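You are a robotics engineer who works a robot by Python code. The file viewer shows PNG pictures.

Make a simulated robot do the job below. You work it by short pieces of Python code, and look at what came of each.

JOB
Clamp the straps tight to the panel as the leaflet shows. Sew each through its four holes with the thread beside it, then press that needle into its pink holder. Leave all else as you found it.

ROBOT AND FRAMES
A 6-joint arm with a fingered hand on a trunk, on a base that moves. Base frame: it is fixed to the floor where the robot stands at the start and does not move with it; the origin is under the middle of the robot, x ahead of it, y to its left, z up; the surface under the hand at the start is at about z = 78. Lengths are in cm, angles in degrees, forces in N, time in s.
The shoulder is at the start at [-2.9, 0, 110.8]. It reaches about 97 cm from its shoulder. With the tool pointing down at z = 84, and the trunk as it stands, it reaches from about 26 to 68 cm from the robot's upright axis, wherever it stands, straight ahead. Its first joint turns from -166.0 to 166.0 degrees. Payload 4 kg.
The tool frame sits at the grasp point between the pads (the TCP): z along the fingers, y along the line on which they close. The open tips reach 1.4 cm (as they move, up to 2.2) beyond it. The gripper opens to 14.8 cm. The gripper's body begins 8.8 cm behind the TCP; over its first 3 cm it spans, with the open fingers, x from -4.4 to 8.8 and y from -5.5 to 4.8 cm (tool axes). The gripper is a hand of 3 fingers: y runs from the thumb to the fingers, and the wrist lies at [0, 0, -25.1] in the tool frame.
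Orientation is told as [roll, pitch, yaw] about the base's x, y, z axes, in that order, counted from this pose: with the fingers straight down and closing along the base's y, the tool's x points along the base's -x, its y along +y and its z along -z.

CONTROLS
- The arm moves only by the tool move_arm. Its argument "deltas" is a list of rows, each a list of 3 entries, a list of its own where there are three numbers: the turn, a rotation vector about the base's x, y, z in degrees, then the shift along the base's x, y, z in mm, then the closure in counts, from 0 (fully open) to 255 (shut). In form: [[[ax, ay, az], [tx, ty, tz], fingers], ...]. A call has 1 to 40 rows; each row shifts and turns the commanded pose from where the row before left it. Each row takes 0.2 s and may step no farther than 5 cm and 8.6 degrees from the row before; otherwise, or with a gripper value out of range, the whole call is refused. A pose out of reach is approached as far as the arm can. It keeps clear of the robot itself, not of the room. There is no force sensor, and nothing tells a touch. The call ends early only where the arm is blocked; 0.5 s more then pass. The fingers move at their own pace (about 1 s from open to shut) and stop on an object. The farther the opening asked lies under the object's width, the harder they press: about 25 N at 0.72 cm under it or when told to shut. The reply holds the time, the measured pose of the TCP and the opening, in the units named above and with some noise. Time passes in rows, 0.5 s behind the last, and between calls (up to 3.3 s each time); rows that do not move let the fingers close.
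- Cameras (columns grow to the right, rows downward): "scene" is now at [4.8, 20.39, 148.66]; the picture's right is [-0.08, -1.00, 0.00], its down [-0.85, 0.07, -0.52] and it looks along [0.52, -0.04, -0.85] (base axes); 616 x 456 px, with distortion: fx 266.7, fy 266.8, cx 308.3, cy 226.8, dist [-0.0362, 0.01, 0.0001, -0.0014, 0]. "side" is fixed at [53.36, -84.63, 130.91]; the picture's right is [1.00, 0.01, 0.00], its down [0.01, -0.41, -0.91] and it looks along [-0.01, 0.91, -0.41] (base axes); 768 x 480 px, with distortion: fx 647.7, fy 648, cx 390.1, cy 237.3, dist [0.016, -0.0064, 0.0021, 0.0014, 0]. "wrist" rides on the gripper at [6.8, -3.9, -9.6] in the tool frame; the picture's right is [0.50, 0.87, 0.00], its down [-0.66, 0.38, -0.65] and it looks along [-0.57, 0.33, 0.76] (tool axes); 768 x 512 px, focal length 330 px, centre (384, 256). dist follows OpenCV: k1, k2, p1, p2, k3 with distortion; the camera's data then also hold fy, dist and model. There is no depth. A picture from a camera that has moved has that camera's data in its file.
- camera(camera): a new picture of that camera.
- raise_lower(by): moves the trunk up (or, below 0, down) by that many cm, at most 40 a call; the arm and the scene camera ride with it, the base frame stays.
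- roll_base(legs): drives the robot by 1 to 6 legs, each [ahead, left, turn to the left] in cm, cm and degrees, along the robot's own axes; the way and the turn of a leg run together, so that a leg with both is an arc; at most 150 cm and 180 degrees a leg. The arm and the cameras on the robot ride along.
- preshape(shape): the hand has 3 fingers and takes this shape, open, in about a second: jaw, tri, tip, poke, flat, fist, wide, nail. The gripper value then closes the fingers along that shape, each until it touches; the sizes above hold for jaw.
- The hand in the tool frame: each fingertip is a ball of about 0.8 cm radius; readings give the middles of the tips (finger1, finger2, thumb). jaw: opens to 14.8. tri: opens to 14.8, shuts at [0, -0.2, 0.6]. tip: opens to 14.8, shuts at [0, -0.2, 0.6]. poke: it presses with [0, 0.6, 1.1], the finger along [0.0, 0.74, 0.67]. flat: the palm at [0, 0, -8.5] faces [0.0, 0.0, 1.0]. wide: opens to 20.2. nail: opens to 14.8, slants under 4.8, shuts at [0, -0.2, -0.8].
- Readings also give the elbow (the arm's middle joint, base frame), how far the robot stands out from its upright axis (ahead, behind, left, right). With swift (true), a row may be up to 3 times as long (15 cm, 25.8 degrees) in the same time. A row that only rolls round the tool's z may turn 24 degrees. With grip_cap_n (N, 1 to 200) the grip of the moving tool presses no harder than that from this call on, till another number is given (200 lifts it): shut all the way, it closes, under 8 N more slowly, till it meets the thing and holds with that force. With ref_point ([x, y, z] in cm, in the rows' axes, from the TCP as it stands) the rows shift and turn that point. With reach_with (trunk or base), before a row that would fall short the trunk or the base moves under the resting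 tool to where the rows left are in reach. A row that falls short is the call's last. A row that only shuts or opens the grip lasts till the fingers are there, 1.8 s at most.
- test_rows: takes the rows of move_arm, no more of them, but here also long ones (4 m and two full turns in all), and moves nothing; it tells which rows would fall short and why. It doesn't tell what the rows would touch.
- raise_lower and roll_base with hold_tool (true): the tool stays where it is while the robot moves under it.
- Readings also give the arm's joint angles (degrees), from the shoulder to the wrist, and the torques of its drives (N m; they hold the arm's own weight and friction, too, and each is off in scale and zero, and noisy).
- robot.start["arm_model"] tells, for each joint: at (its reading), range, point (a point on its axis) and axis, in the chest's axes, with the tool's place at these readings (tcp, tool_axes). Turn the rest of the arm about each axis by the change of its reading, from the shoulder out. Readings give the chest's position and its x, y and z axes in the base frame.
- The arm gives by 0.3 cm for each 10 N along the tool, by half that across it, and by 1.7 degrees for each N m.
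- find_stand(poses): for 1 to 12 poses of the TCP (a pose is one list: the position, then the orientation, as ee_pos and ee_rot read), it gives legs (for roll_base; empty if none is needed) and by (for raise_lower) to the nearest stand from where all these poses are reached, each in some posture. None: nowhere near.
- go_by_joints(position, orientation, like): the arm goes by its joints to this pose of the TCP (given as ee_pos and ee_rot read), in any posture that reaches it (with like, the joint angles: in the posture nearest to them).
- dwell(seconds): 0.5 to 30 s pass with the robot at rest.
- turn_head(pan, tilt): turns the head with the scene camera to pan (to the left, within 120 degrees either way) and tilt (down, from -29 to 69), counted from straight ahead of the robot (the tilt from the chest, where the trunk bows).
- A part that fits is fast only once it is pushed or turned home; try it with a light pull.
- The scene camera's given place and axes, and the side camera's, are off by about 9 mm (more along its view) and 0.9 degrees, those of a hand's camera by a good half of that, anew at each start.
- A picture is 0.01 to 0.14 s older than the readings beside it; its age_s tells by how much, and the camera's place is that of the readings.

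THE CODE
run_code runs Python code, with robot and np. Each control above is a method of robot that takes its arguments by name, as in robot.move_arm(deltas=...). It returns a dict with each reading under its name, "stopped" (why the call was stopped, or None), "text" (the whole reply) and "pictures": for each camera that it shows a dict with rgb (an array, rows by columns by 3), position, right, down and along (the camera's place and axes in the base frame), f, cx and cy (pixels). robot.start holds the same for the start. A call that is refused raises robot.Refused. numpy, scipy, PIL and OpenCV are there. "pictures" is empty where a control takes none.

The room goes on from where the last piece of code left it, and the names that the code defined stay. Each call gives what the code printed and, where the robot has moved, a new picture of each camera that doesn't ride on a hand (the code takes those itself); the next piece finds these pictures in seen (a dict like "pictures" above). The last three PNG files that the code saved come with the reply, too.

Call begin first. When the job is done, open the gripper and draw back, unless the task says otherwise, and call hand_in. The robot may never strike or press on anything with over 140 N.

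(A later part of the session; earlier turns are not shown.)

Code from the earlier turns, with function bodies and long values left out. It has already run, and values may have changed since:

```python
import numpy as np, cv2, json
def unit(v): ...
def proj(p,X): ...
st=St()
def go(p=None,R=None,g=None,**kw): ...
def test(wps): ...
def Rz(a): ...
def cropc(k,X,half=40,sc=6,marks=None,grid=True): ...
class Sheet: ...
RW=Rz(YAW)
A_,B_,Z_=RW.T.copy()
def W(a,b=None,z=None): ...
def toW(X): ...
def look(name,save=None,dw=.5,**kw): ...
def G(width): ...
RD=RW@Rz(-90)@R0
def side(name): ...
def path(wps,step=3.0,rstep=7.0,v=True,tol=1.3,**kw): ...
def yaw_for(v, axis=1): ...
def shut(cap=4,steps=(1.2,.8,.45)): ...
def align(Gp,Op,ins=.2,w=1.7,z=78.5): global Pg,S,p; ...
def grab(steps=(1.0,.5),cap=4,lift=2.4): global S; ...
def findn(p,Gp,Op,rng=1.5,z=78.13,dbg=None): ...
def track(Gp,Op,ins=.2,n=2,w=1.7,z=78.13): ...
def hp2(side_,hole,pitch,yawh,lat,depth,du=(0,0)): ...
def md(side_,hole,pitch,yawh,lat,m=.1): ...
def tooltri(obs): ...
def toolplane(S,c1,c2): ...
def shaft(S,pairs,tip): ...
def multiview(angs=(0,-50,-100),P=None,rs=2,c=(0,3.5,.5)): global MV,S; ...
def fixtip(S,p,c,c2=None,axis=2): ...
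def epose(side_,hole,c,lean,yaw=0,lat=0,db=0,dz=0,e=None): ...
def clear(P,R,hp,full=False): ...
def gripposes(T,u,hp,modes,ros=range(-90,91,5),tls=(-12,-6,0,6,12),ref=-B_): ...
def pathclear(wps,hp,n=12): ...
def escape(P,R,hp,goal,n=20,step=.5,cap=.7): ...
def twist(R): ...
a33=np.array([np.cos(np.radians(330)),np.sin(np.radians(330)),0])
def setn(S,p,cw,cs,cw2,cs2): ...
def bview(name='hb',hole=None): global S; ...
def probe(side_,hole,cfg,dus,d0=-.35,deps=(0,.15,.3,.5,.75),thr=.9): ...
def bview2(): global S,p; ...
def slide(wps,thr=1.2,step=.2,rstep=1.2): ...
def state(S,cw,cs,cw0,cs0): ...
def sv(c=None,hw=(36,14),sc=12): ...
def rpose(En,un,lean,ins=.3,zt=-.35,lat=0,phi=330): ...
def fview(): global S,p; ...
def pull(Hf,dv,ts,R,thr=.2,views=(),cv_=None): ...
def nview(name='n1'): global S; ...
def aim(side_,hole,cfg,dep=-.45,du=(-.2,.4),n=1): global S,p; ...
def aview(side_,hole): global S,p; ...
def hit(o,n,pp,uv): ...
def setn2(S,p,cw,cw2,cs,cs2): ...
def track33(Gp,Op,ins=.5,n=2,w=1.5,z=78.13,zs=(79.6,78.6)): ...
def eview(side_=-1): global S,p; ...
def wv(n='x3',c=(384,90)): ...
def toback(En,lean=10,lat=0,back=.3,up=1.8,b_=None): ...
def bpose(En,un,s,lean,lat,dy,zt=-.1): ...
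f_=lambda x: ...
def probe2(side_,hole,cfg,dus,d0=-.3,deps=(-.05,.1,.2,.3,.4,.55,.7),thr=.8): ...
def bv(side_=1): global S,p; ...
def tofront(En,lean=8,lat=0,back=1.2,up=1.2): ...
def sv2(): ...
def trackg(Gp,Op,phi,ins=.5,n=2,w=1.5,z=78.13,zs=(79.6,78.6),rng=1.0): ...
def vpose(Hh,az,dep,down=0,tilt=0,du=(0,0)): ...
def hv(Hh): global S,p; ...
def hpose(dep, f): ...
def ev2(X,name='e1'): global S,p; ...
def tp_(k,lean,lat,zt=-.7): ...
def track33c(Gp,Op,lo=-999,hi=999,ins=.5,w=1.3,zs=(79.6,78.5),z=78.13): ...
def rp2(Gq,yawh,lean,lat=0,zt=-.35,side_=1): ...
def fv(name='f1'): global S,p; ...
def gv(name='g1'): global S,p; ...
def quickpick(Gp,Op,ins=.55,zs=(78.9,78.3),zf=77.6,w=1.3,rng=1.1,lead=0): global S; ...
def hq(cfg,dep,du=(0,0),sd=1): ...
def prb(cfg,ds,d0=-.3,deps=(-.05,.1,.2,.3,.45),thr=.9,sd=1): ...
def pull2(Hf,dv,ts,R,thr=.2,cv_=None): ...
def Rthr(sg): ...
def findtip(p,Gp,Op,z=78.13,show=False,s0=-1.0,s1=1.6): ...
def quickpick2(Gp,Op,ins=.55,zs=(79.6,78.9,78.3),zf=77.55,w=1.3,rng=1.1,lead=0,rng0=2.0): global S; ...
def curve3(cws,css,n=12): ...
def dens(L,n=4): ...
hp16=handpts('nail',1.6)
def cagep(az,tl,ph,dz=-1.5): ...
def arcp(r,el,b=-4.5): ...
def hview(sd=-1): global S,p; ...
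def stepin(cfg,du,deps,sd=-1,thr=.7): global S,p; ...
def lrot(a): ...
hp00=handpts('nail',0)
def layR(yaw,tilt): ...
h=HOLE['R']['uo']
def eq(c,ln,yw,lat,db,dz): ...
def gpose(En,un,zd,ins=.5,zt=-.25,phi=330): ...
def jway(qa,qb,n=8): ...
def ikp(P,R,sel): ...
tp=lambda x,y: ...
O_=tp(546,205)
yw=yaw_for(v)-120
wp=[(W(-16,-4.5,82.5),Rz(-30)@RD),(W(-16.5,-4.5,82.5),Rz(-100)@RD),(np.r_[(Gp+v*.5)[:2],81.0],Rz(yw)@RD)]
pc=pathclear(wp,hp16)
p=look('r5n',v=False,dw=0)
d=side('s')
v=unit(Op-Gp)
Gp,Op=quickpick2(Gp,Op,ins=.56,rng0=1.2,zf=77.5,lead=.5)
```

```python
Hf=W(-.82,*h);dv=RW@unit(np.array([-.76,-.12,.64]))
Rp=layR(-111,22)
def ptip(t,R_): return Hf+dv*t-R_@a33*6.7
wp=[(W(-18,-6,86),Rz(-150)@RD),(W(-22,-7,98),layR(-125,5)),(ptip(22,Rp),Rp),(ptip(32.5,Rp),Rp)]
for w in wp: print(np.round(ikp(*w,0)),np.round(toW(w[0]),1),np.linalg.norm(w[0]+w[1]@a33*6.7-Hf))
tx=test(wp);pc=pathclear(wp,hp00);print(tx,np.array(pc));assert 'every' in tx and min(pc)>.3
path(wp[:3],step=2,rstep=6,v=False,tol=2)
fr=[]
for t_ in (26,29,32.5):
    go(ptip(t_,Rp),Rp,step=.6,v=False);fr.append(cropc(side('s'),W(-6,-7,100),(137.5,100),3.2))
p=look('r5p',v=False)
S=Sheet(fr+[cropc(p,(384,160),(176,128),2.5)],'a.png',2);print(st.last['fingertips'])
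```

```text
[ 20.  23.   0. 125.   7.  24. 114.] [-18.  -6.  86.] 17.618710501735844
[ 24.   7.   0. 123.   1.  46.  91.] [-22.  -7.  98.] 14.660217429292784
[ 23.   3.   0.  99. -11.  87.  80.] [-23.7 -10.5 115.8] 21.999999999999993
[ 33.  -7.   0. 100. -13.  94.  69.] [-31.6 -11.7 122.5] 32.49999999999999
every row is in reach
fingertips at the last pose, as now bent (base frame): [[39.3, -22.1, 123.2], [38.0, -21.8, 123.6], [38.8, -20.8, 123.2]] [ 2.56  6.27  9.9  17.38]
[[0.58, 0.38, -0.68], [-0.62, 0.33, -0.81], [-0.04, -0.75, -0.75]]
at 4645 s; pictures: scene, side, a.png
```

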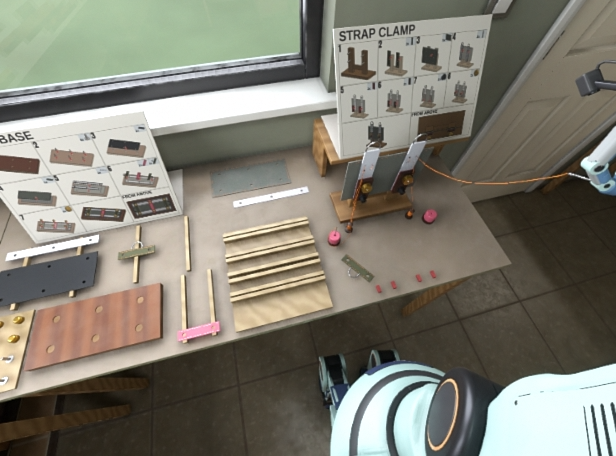

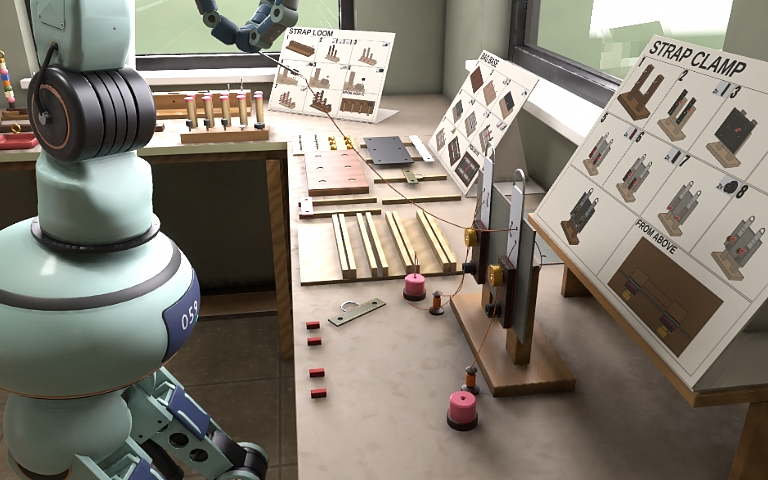

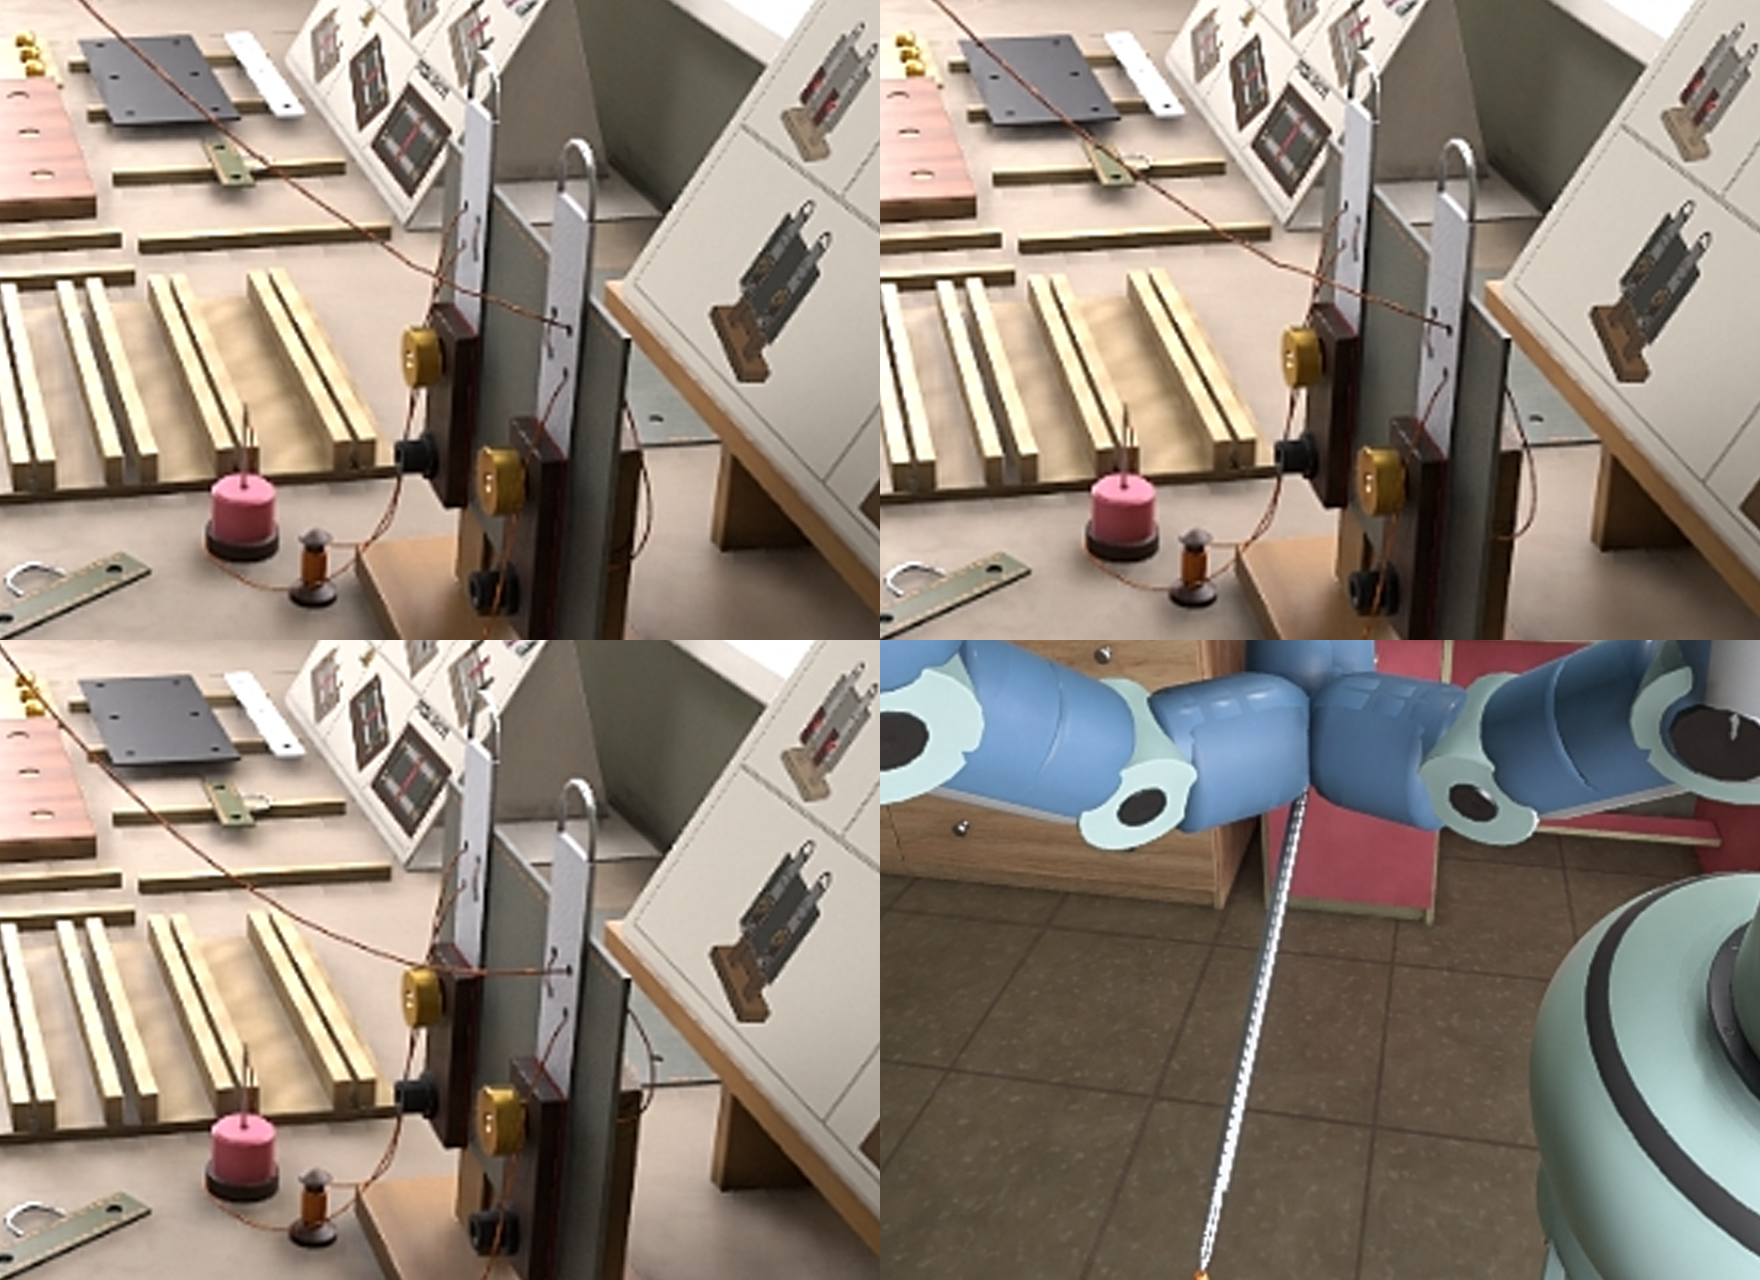

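```python
Rl=layR(-130,3)
wp=[(W(-24,-5,110),layR(-120,10)),(W(-21,1,95),layR(-130,3)),(W(-21,3,84),Rl),(W(-20.8,3,79.2),Rl)]
for w in wp: print(np.round(ikp(*w,0)),np.round(toW(w[0]),1),np.linalg.norm(w[0]+w[1]@a33*6.7-Hf))
tx=test(wp);pc=pathclear(wp,hp00);print(tx,np.array(pc));assert 'every' in tx and min(pc)>.3
path(wp,step=1.5,rstep=5,v=False,tol=2)
p=look('r5q',v=False);d=side('s')
S=Sheet([cropc(p,(384,160),(220,160),2),cropc(d,W(-10,-2,86),(110,80),4)],'a.png',2);print(st.last['fingertips'],(p['TP']-p['cp'])@RW)
```

```text
[ 21.  -5.   0. 115.  -2.  70.  90.] [-24.  -5. 110.] 19.258594643977233
[ 12.   6.   0. 131.   2.  38. 107.] [-21.   1.  95.] 15.826141788483964
[  8.  22.   0. 135.   3.  18. 110.] [-21.   3.  84.] 22.423507542968643
[  8.  30.   0. 133.   4.  12. 109.] [-20.8   3.   79.2] 25.883114321215853
every row is in reach
fingertips at the last pose, as now bent (base frame): [[46.9, -6.0, 79.9], [45.8, -5.3, 80.1], [47.0, -4.7, 80.0]] [15.84  9.85  6.04  1.24]
[[0.58, 0.38, -0.68], [-0.62, 0.33, -0.81], [-0.04, -0.75, -0.75]] [-0.06 -0.11  0.02]
at 4653 s; pictures: scene, side, a.png
```

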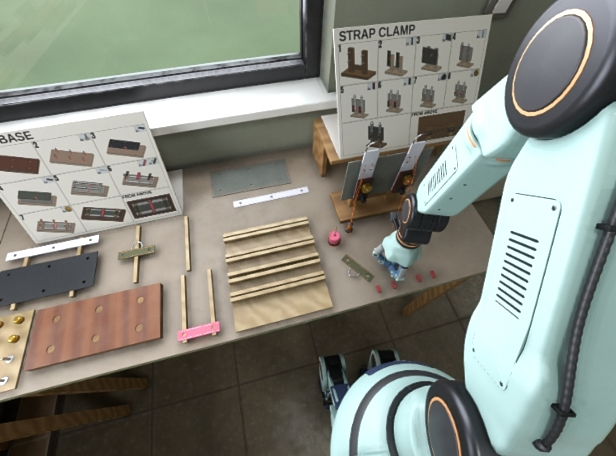

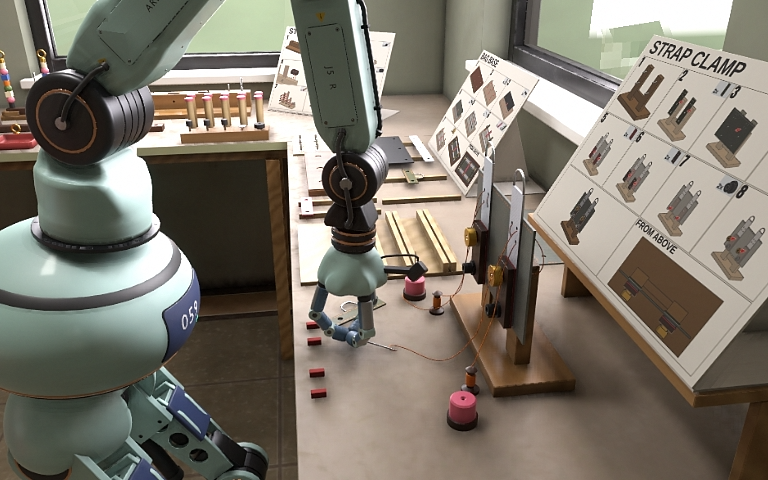

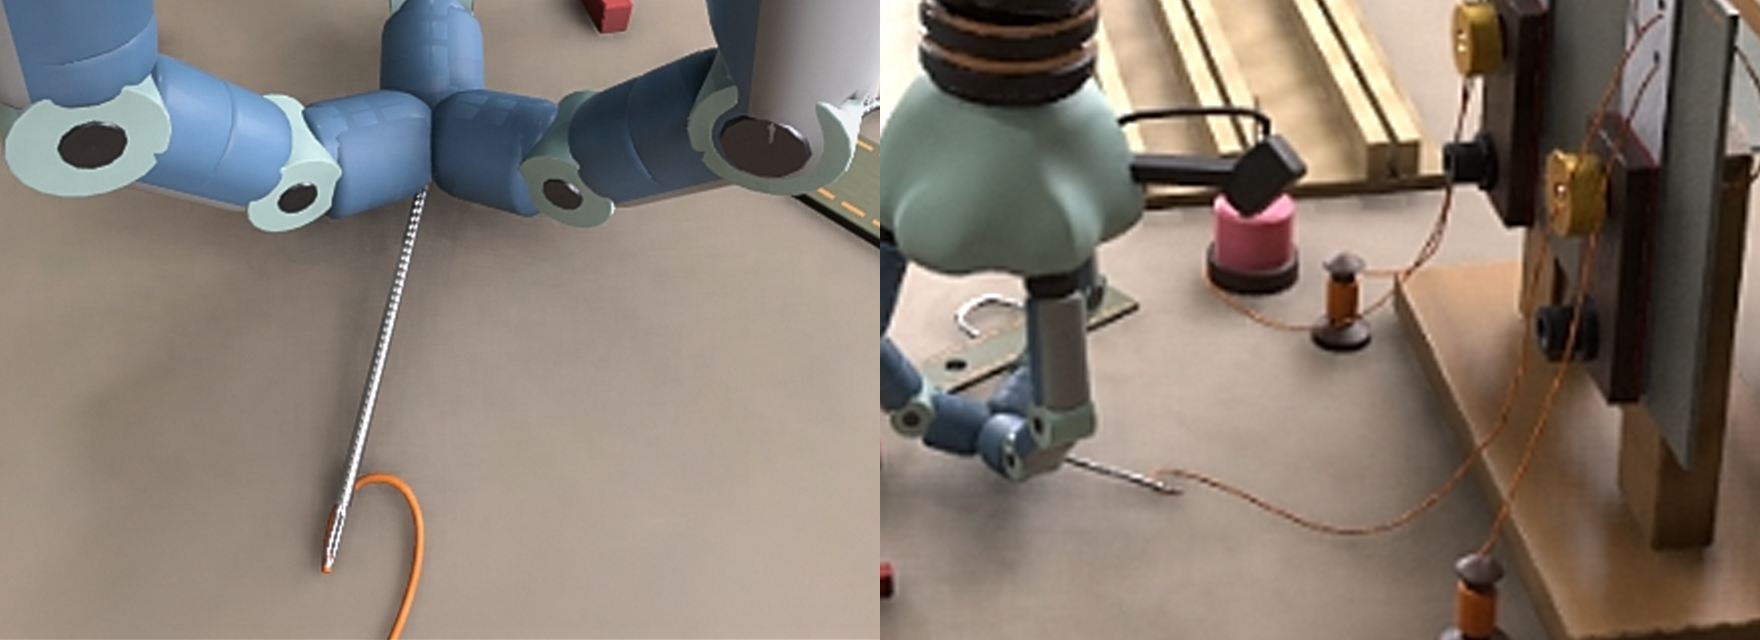

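```python
wp=[(W(-21,3,84),Rl),(W(-15.5,1,85),Rl),(W(-17,1.6,81),Rl),(W(-18.5,2.2,79.3),Rl),(W(-21.5,3.4,78.7),Rl)]
tx=test(wp);pc=pathclear(wp,hp00);print(tx,np.array(pc));assert 'every' in tx and min(pc)>.3
path(wp,step=.7,rstep=5,v=False,tol=2)
p=look('r5q',v=False);d=side('s')
S=Sheet([cropc(p,(384,160),(220,160),2),cropc(d,W(-10,-2,86),(110,80),4)],'a.png',2);print(st.last['fingertips'],(p['TP']-p['cp'])@RW,st.last['joint angles'])
```

```text
every row is in reach
fingertips at the last pose, as now bent (base frame): [[46.1, -5.7, 79.4], [45.0, -5.0, 79.5], [46.2, -4.4, 79.5]] [1.24 3.4  3.04 1.34 0.74]
[[0.58, 0.38, -0.68], [-0.62, 0.33, -0.81], [-0.04, -0.75, -0.75]] [-0.05 -0.16  0.09] [7.9, 30.2, 0.0, 134.3, 3.7, 10.3, 108.6]
at 4661 s; pictures: scene, side, a.png
```

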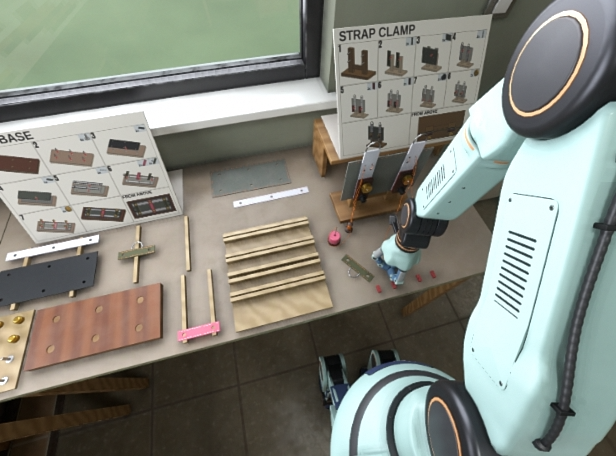

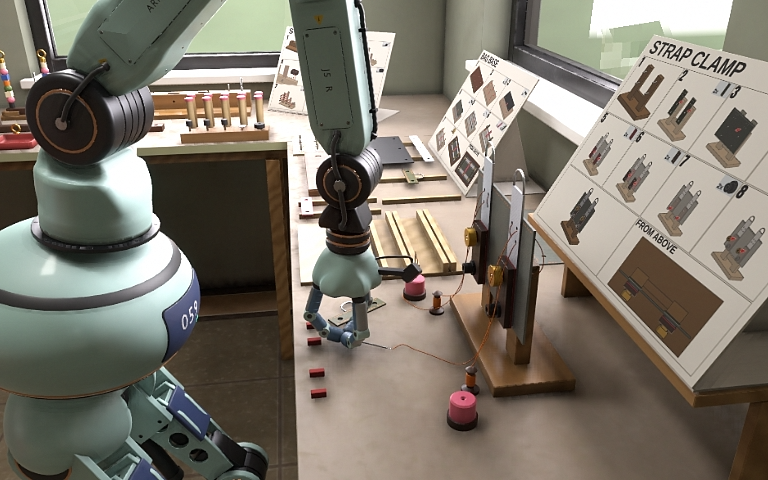

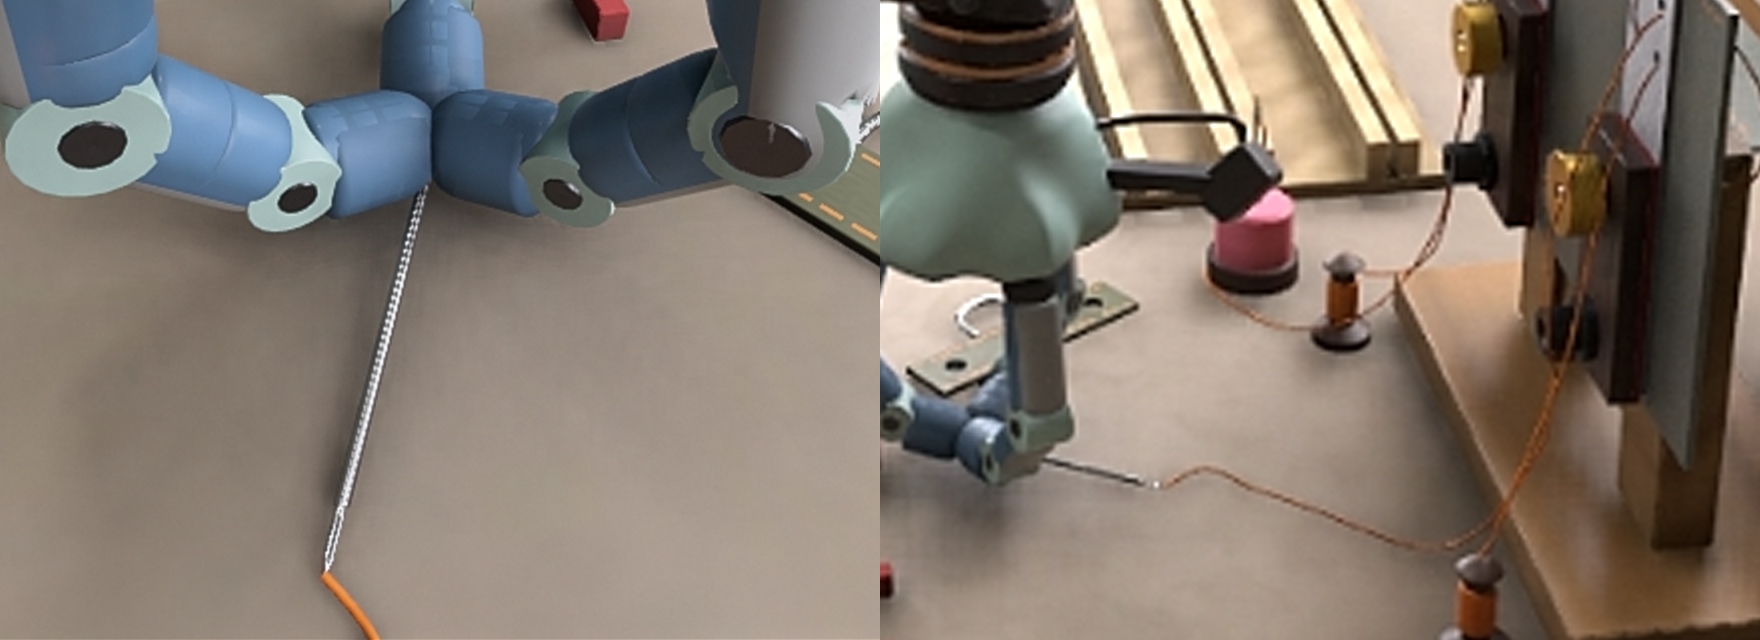

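```python
Gp=tp(327,572);O_=st.p.copy();O_[2]=Gp[2];v=unit(O_-Gp);Op=Gp+v*7.15;print(toW(Gp),toW(Op))
go(W(-21.5,3.4,78.1),Rl,step=.3,v=False)
for w in (.5,1.0,1.4): go(g=G(w),v=False)
go(st.p+Z_*2,step=1,v=False)
p=look('r5l',v=False,dw=0);Gp,Op=findn(p,Gp,Op,rng=1.5);i1=[cropc(p,(384,160),(220,160),2,marks=[Gp,Op])]
v=unit(Op-Gp);yw=yaw_for(v)+120;yw=(yw+200)%360-200;print(yw,toW(Gp),toW(Op))
P_=np.r_[(Gp+v*.5)[:2],80.0];print(clear(P_,Rz(yw)@RD,hp16))
go(P_,Rz(yw)@RD,G(1.5),v=False)
p=look('r5m',v=False,dw=0);Gp,Op=findn(p,Gp,Op,rng=1.5);d=side('s')
S=Sheet(i1+[cropc(p,Gp,(146.67,106.67),3,marks=[Gp,Op]),cropc(d,(Gp+Op)/2,(55,40),8,marks=[Gp,Op])],'a.png',2);print(toW(Gp),toW(Op),st.last['joint angles'])
```

```text
[-15.     0.78  78.13] [-21.63   3.45  78.13]
findn score 39 dt -1.23 -0.03
-72.45360109405624 [-14.54   1.92  78.13] [-21.52   3.46  78.13]
2.0599999999999854
findn score 6 dt -0.30 0.17
[-14.48   2.21  78.13] [-21.54   3.3   78.13] [7.3, 30.7, 0.0, 125.4, 3.4, 15.1, 52.3]
at 4668 s; pictures: scene, side, a.png
```

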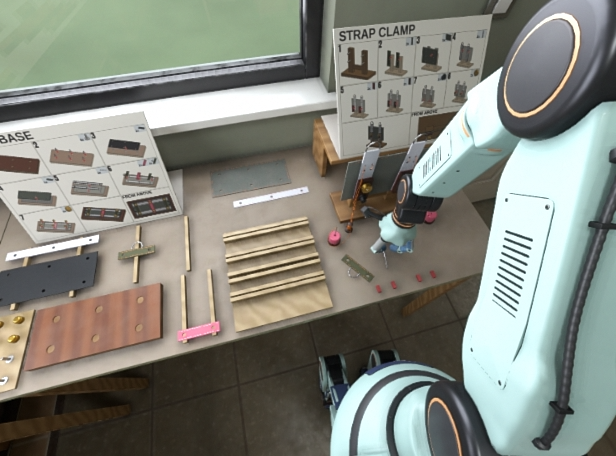

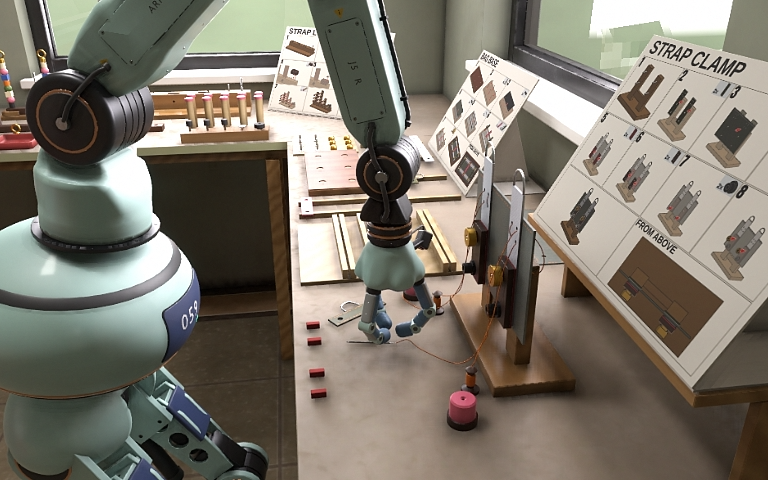

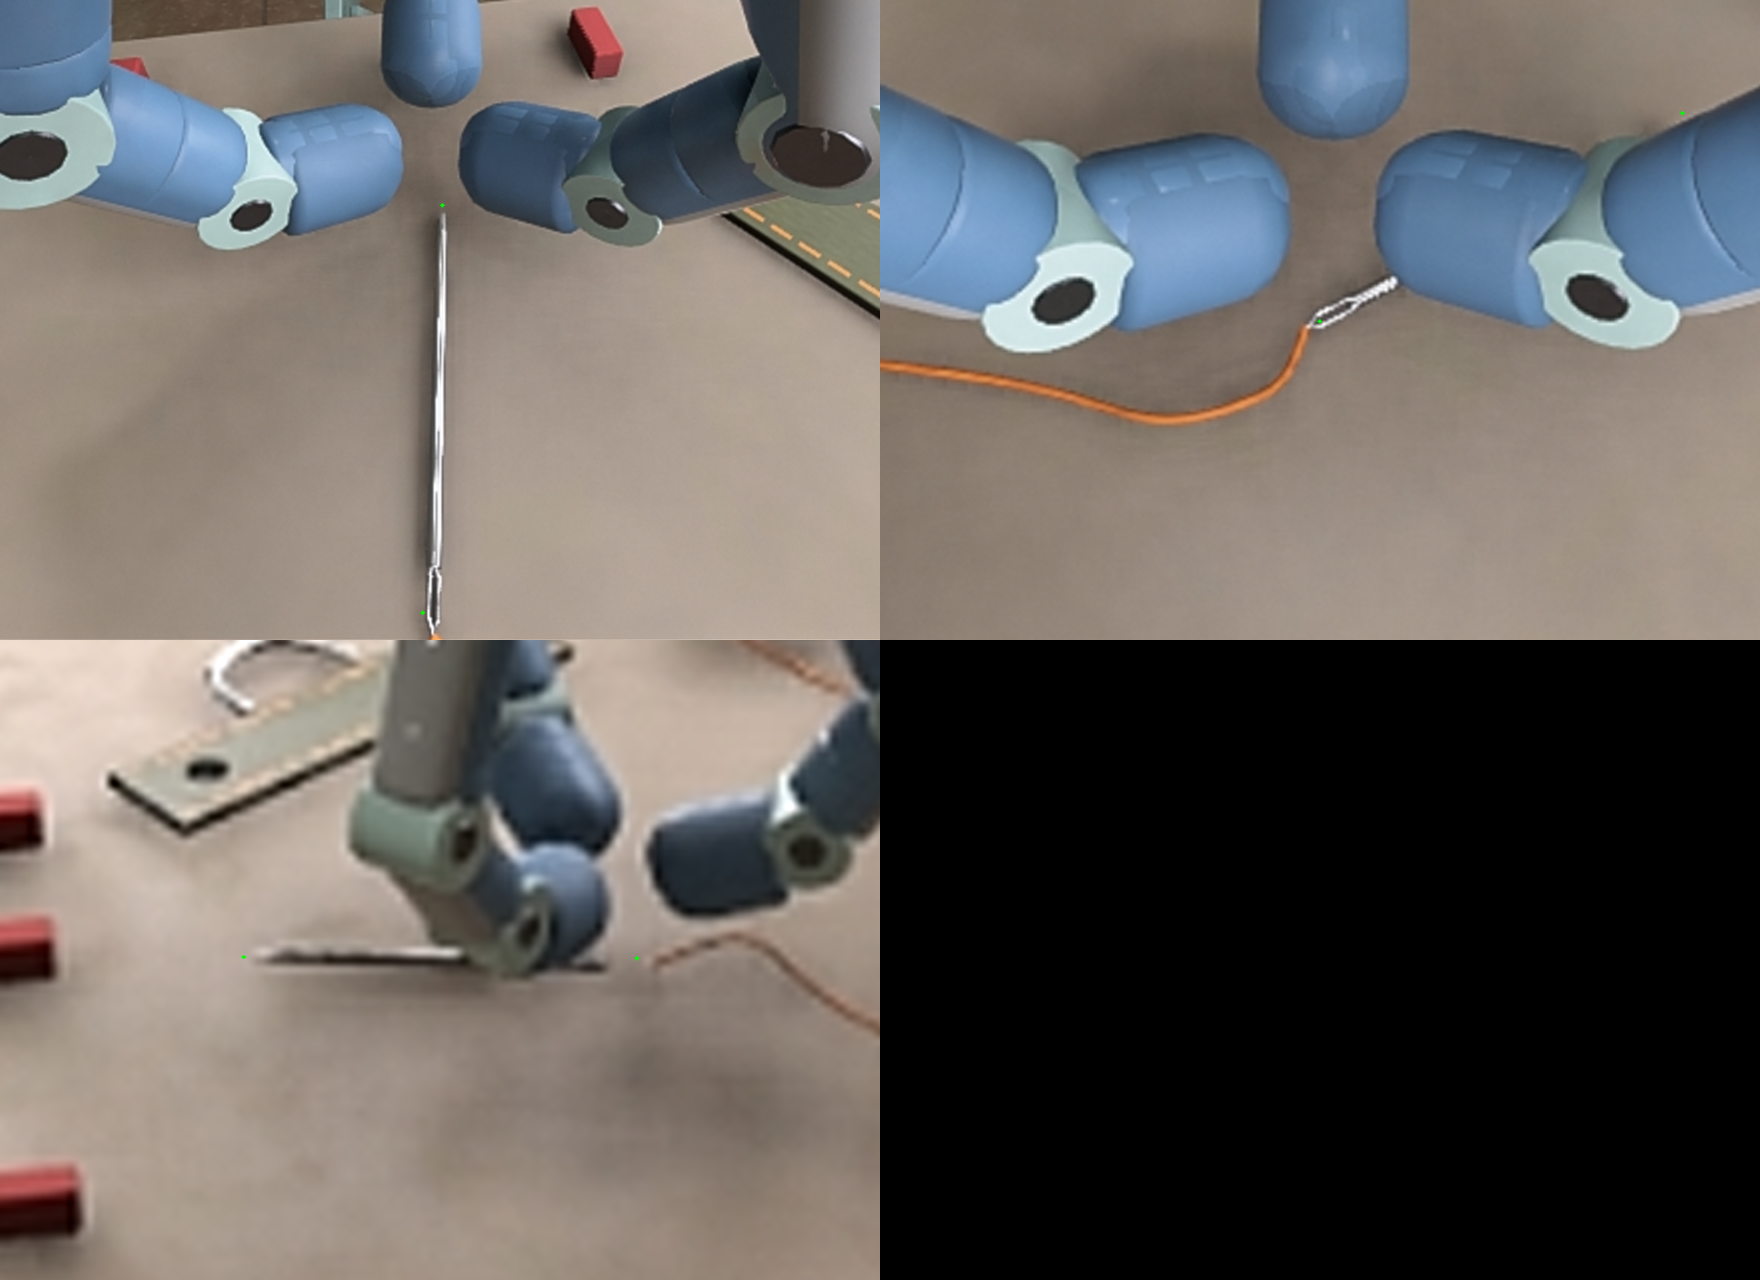

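```python
Gp=tp(1308,327);Op=tp(252,958);Op=Gp+unit(Op-Gp)*7.15;v=unit(tp(1394,283)-Gp);print(v@RW,unit(Op-Gp)@RW);v=unit(v+unit(Op-Gp)*2);Op=Gp+v*7.15
def findeye(p,Gp,v):
    n=np.cross(Z_,v);ss=np.arange(-1.2,1.2,.02);tt=np.arange(-.9,.9,.02);Sm,Tm=np.meshgrid(ss,tt)
    X=Gp+Sm[...,None]*v+Tm[...,None]*n;uv=proj(p,X.reshape(-1,3)).reshape(*Sm.shape,2).astype(np.float32)
    f=cv2.remap(np.ascontiguousarray(p['rgb']),uv[...,0],uv[...,1],cv2.INTER_LINEAR).astype(float)
    m=(f[...,0]-f[...,2]>60)&(f[...,0]-f[...,1]>38)
    if m.sum()<5: print('no thread');return Gp
    s=Sm[m];k=s>s.max()-.1;ds,dt=s[k].mean(),Tm[m][k].mean();print('eye shift %.2f %.2f'%(ds,dt));return Gp+v*ds+n*dt
Rg=Rz((yaw_for(v)+120+200)%360-200)@RD;fr=[]
for z_ in (79.2,78.5):
    p=look('t3',v=False,dw=0);Gp=findeye(p,Gp,v);fr.append(cropc(p,(384,230),(110,80),4,marks=[Gp,Gp+v]))
    Pg=Gp+v*.42-(p['TP']-p['cp'])-Rg@np.array([0,-.08,0]);go(np.r_[Pg[:2],z_],Rg,G(1.4),v=False)
p=look('t3',v=False,dw=0);fr.append(cropc(p,(384,230),(110,80),4,marks=[Gp,Gp+v]));print(p['TR'].T@(Gp-p['TP']))
S=Sheet(fr,'a.png',2)
```

```text
[-0.98  0.2   0.  ] [-0.99  0.15  0.  ]
eye shift -0.04 -0.27
eye shift -0.03 -0.13
[0.41 0.07 0.42]
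at 4674 s; pictures: scene, side, a.png
```

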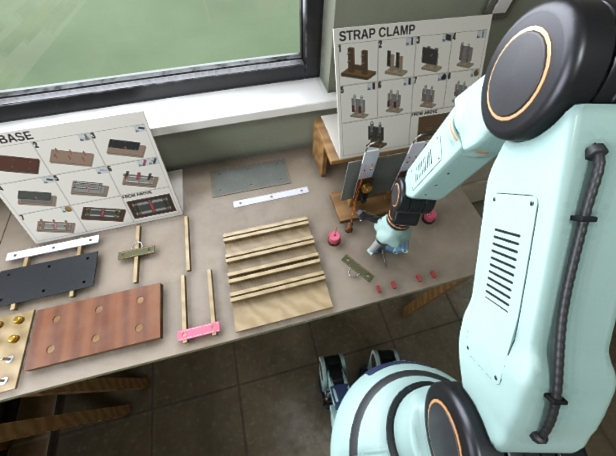

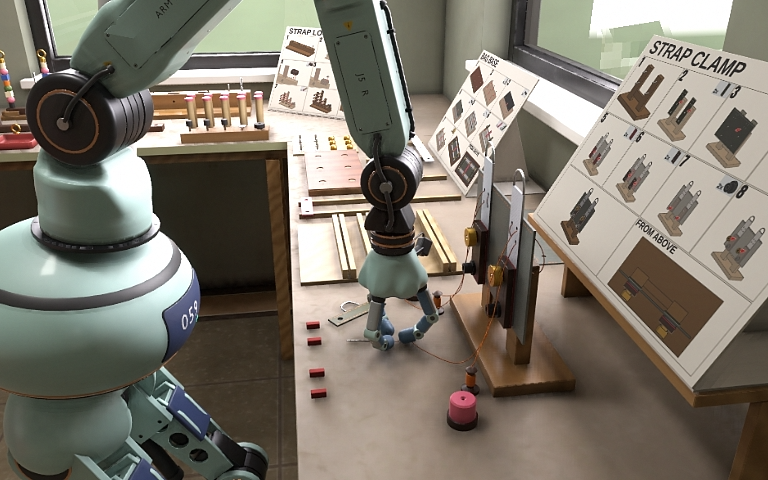

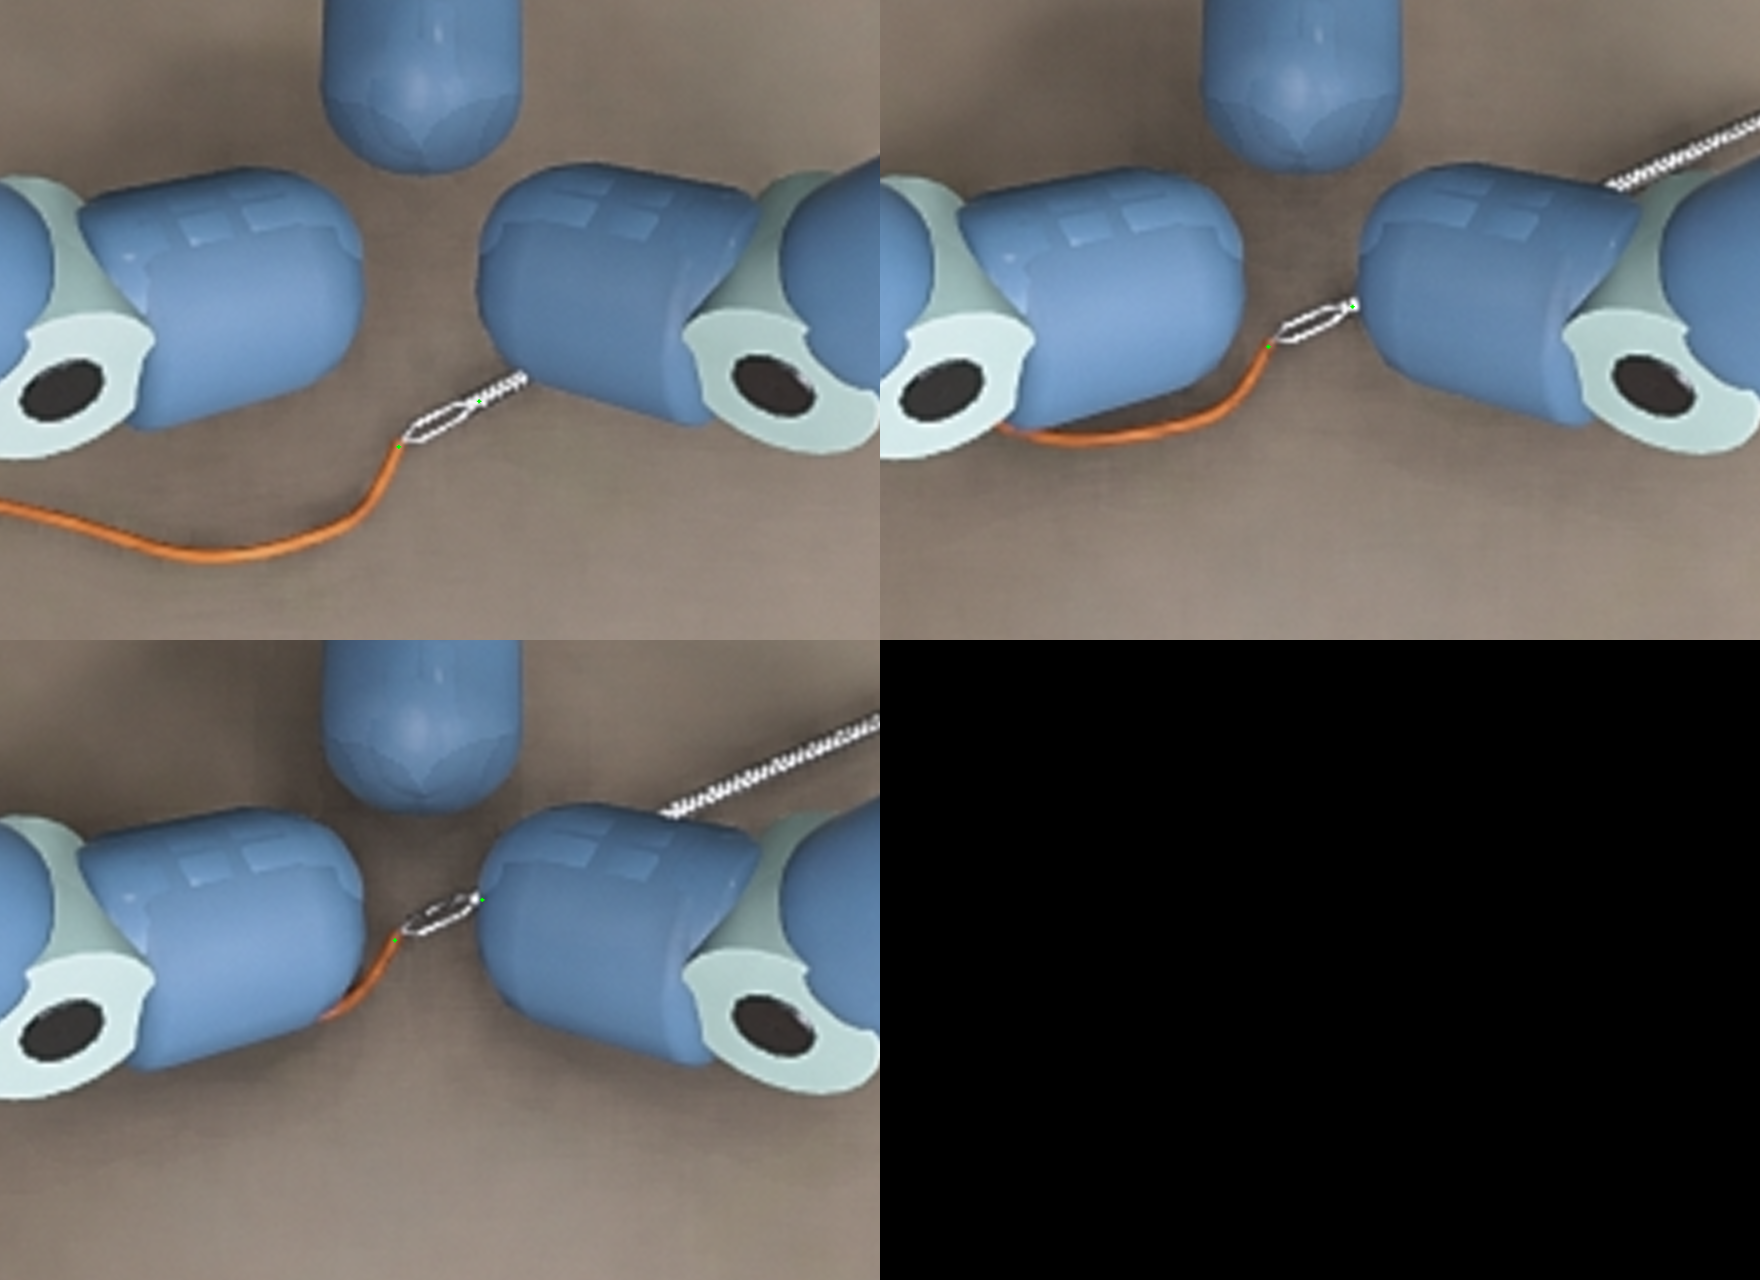

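```python
p=look('t3',v=False,dw=0);Gp=findeye(p,Gp,v)
Pg=Gp+v*.45-(p['TP']-p['cp'])-Rg@np.array([0,-.08,0])
go(np.r_[Pg[:2],78.0],Rg,v=False);go(np.r_[Pg[:2],77.6],Rg,v=False)
p1=look('t3',v=False,dw=0);shut(5,(.6,));p2=look('t4',v=False,dw=0)
go(st.p+Z_*2.4,step=.8,v=False);p3=look('t5',v=False);d=side('t5s');print(st.last['fingertips'])
S=Sheet([cropc(p1,(384,230),(110,80),4),cropc(p2,(350,230),(110,80),4),cropc(p3,(320,250),(146.67,106.67),3),cropc(d,st.p+v*2,(44,32),10)],'a.png',2)
```

```text
eye shift 0.07 -0.18
0.68 [[0.62, 0.38, -0.99], [-0.66, 0.5, -0.95], [0.0, -0.9, -1.07]]
[[0.7, 0.4, -0.8], [-0.71, 0.35, -0.75], [0.0, -0.77, -0.81]]
at 4683 s; pictures: scene, side, a.png
```

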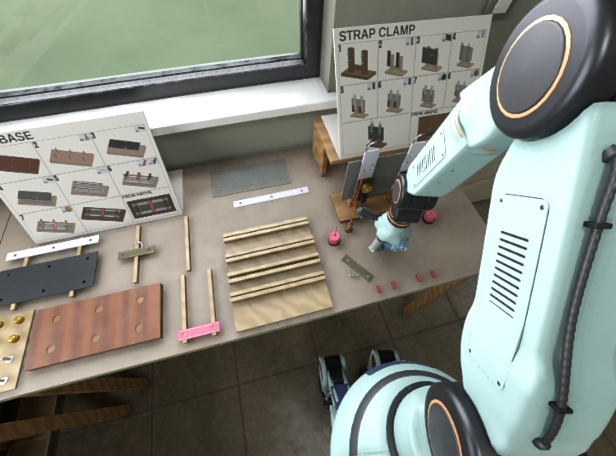

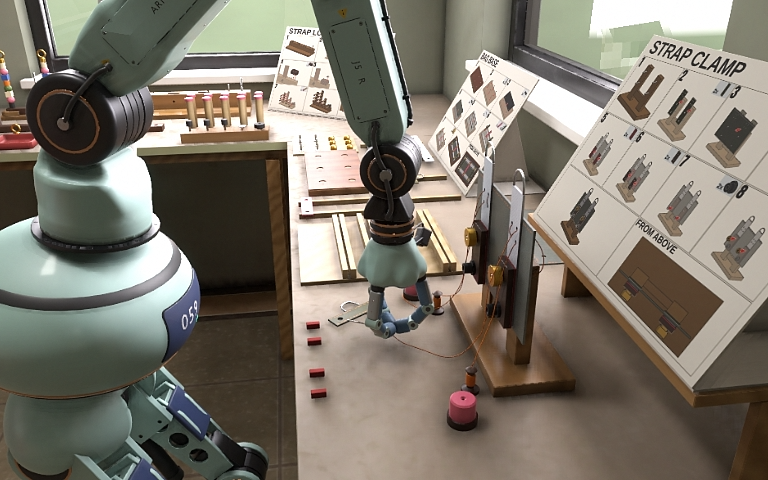

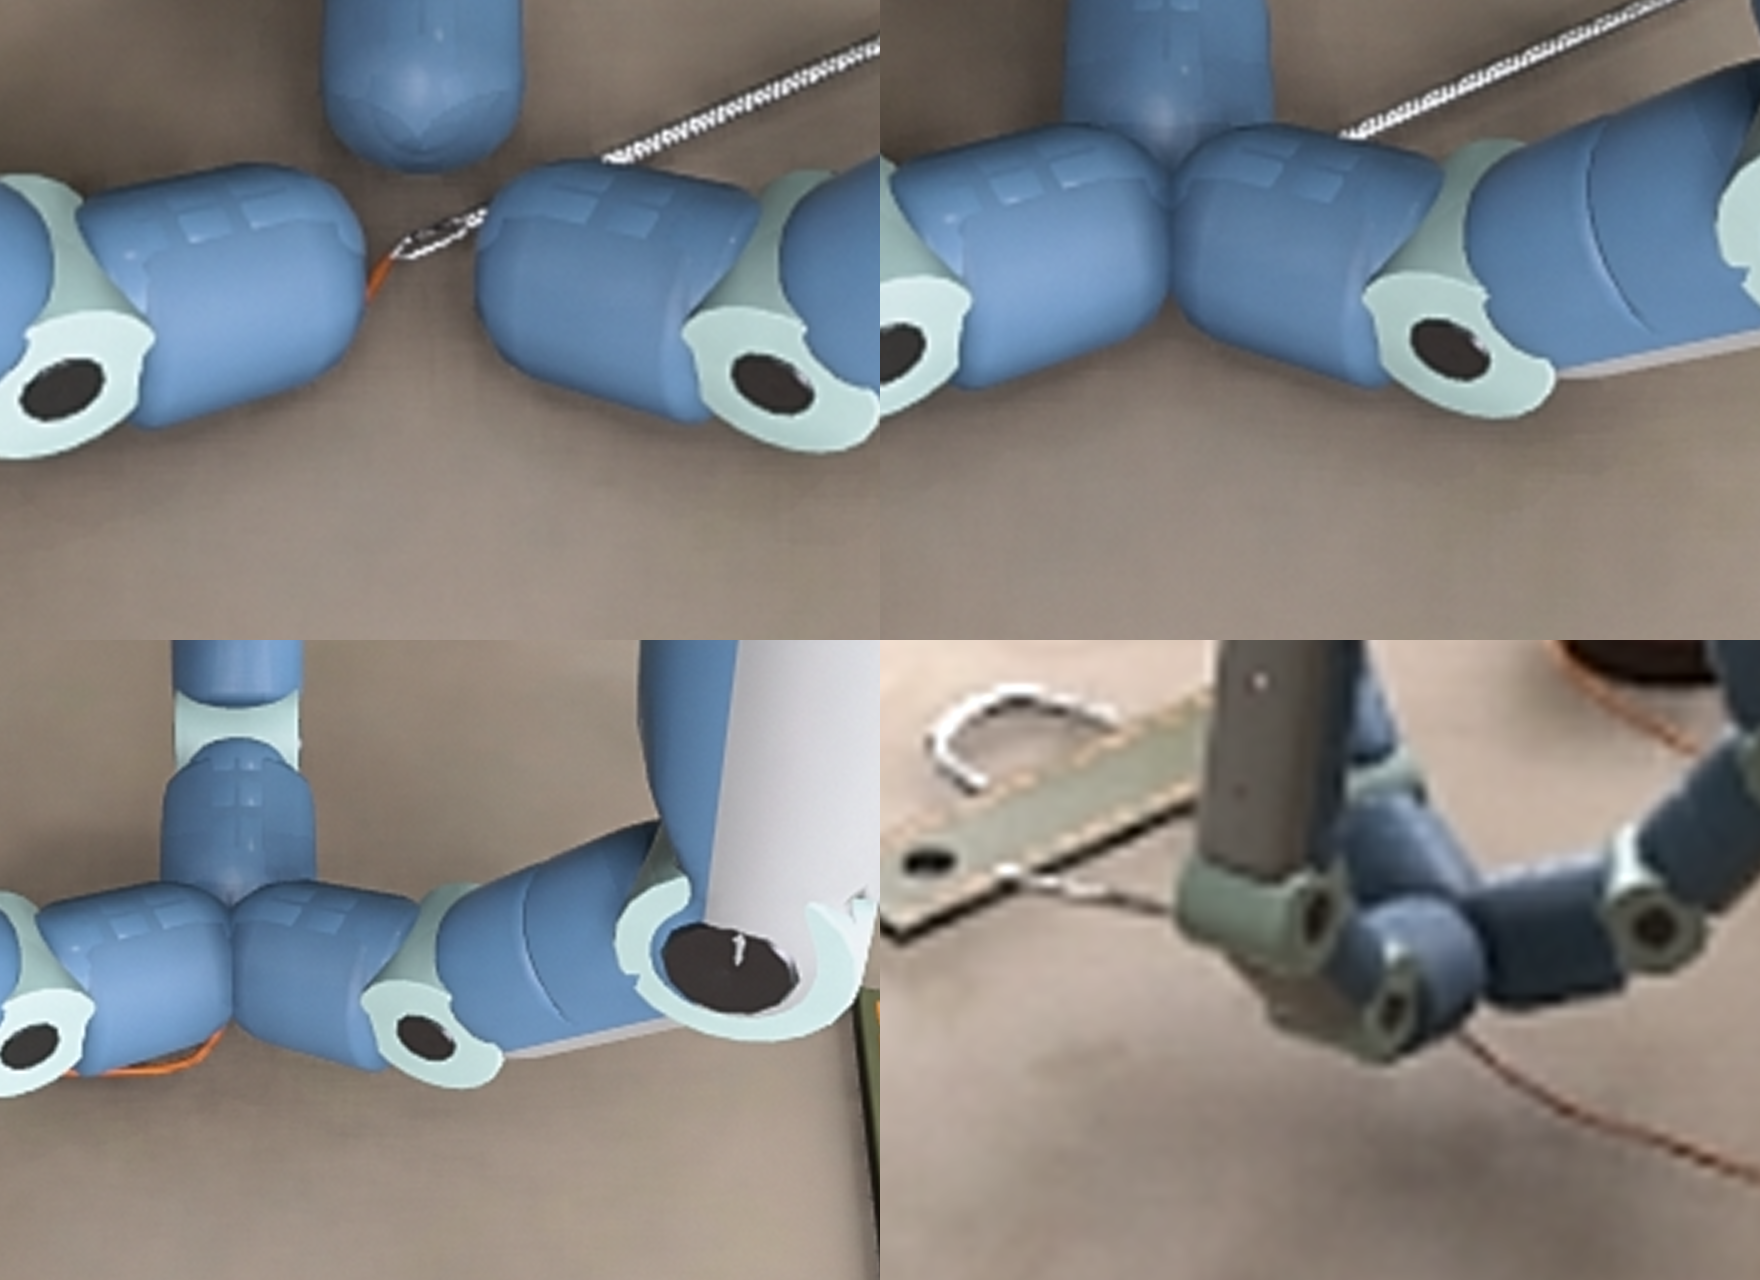

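```python
go(st.p+Z_*2+W(0,-3,0)-W(0,0,0),step=.8,v=False)
p=look('n1',v=False);d=side('n1s')
S=Sheet([cropc(p,(220,260),(146.67,106.67),3),cropc(d,st.p+v*3,(44,32),10)],'a.png',2);print(st.last['fingertips'])
```

```text
[[0.7, 0.4, -0.8], [-0.71, 0.35, -0.75], [0.0, -0.77, -0.81]]
at 4685 s; pictures: scene, side, a.png
```

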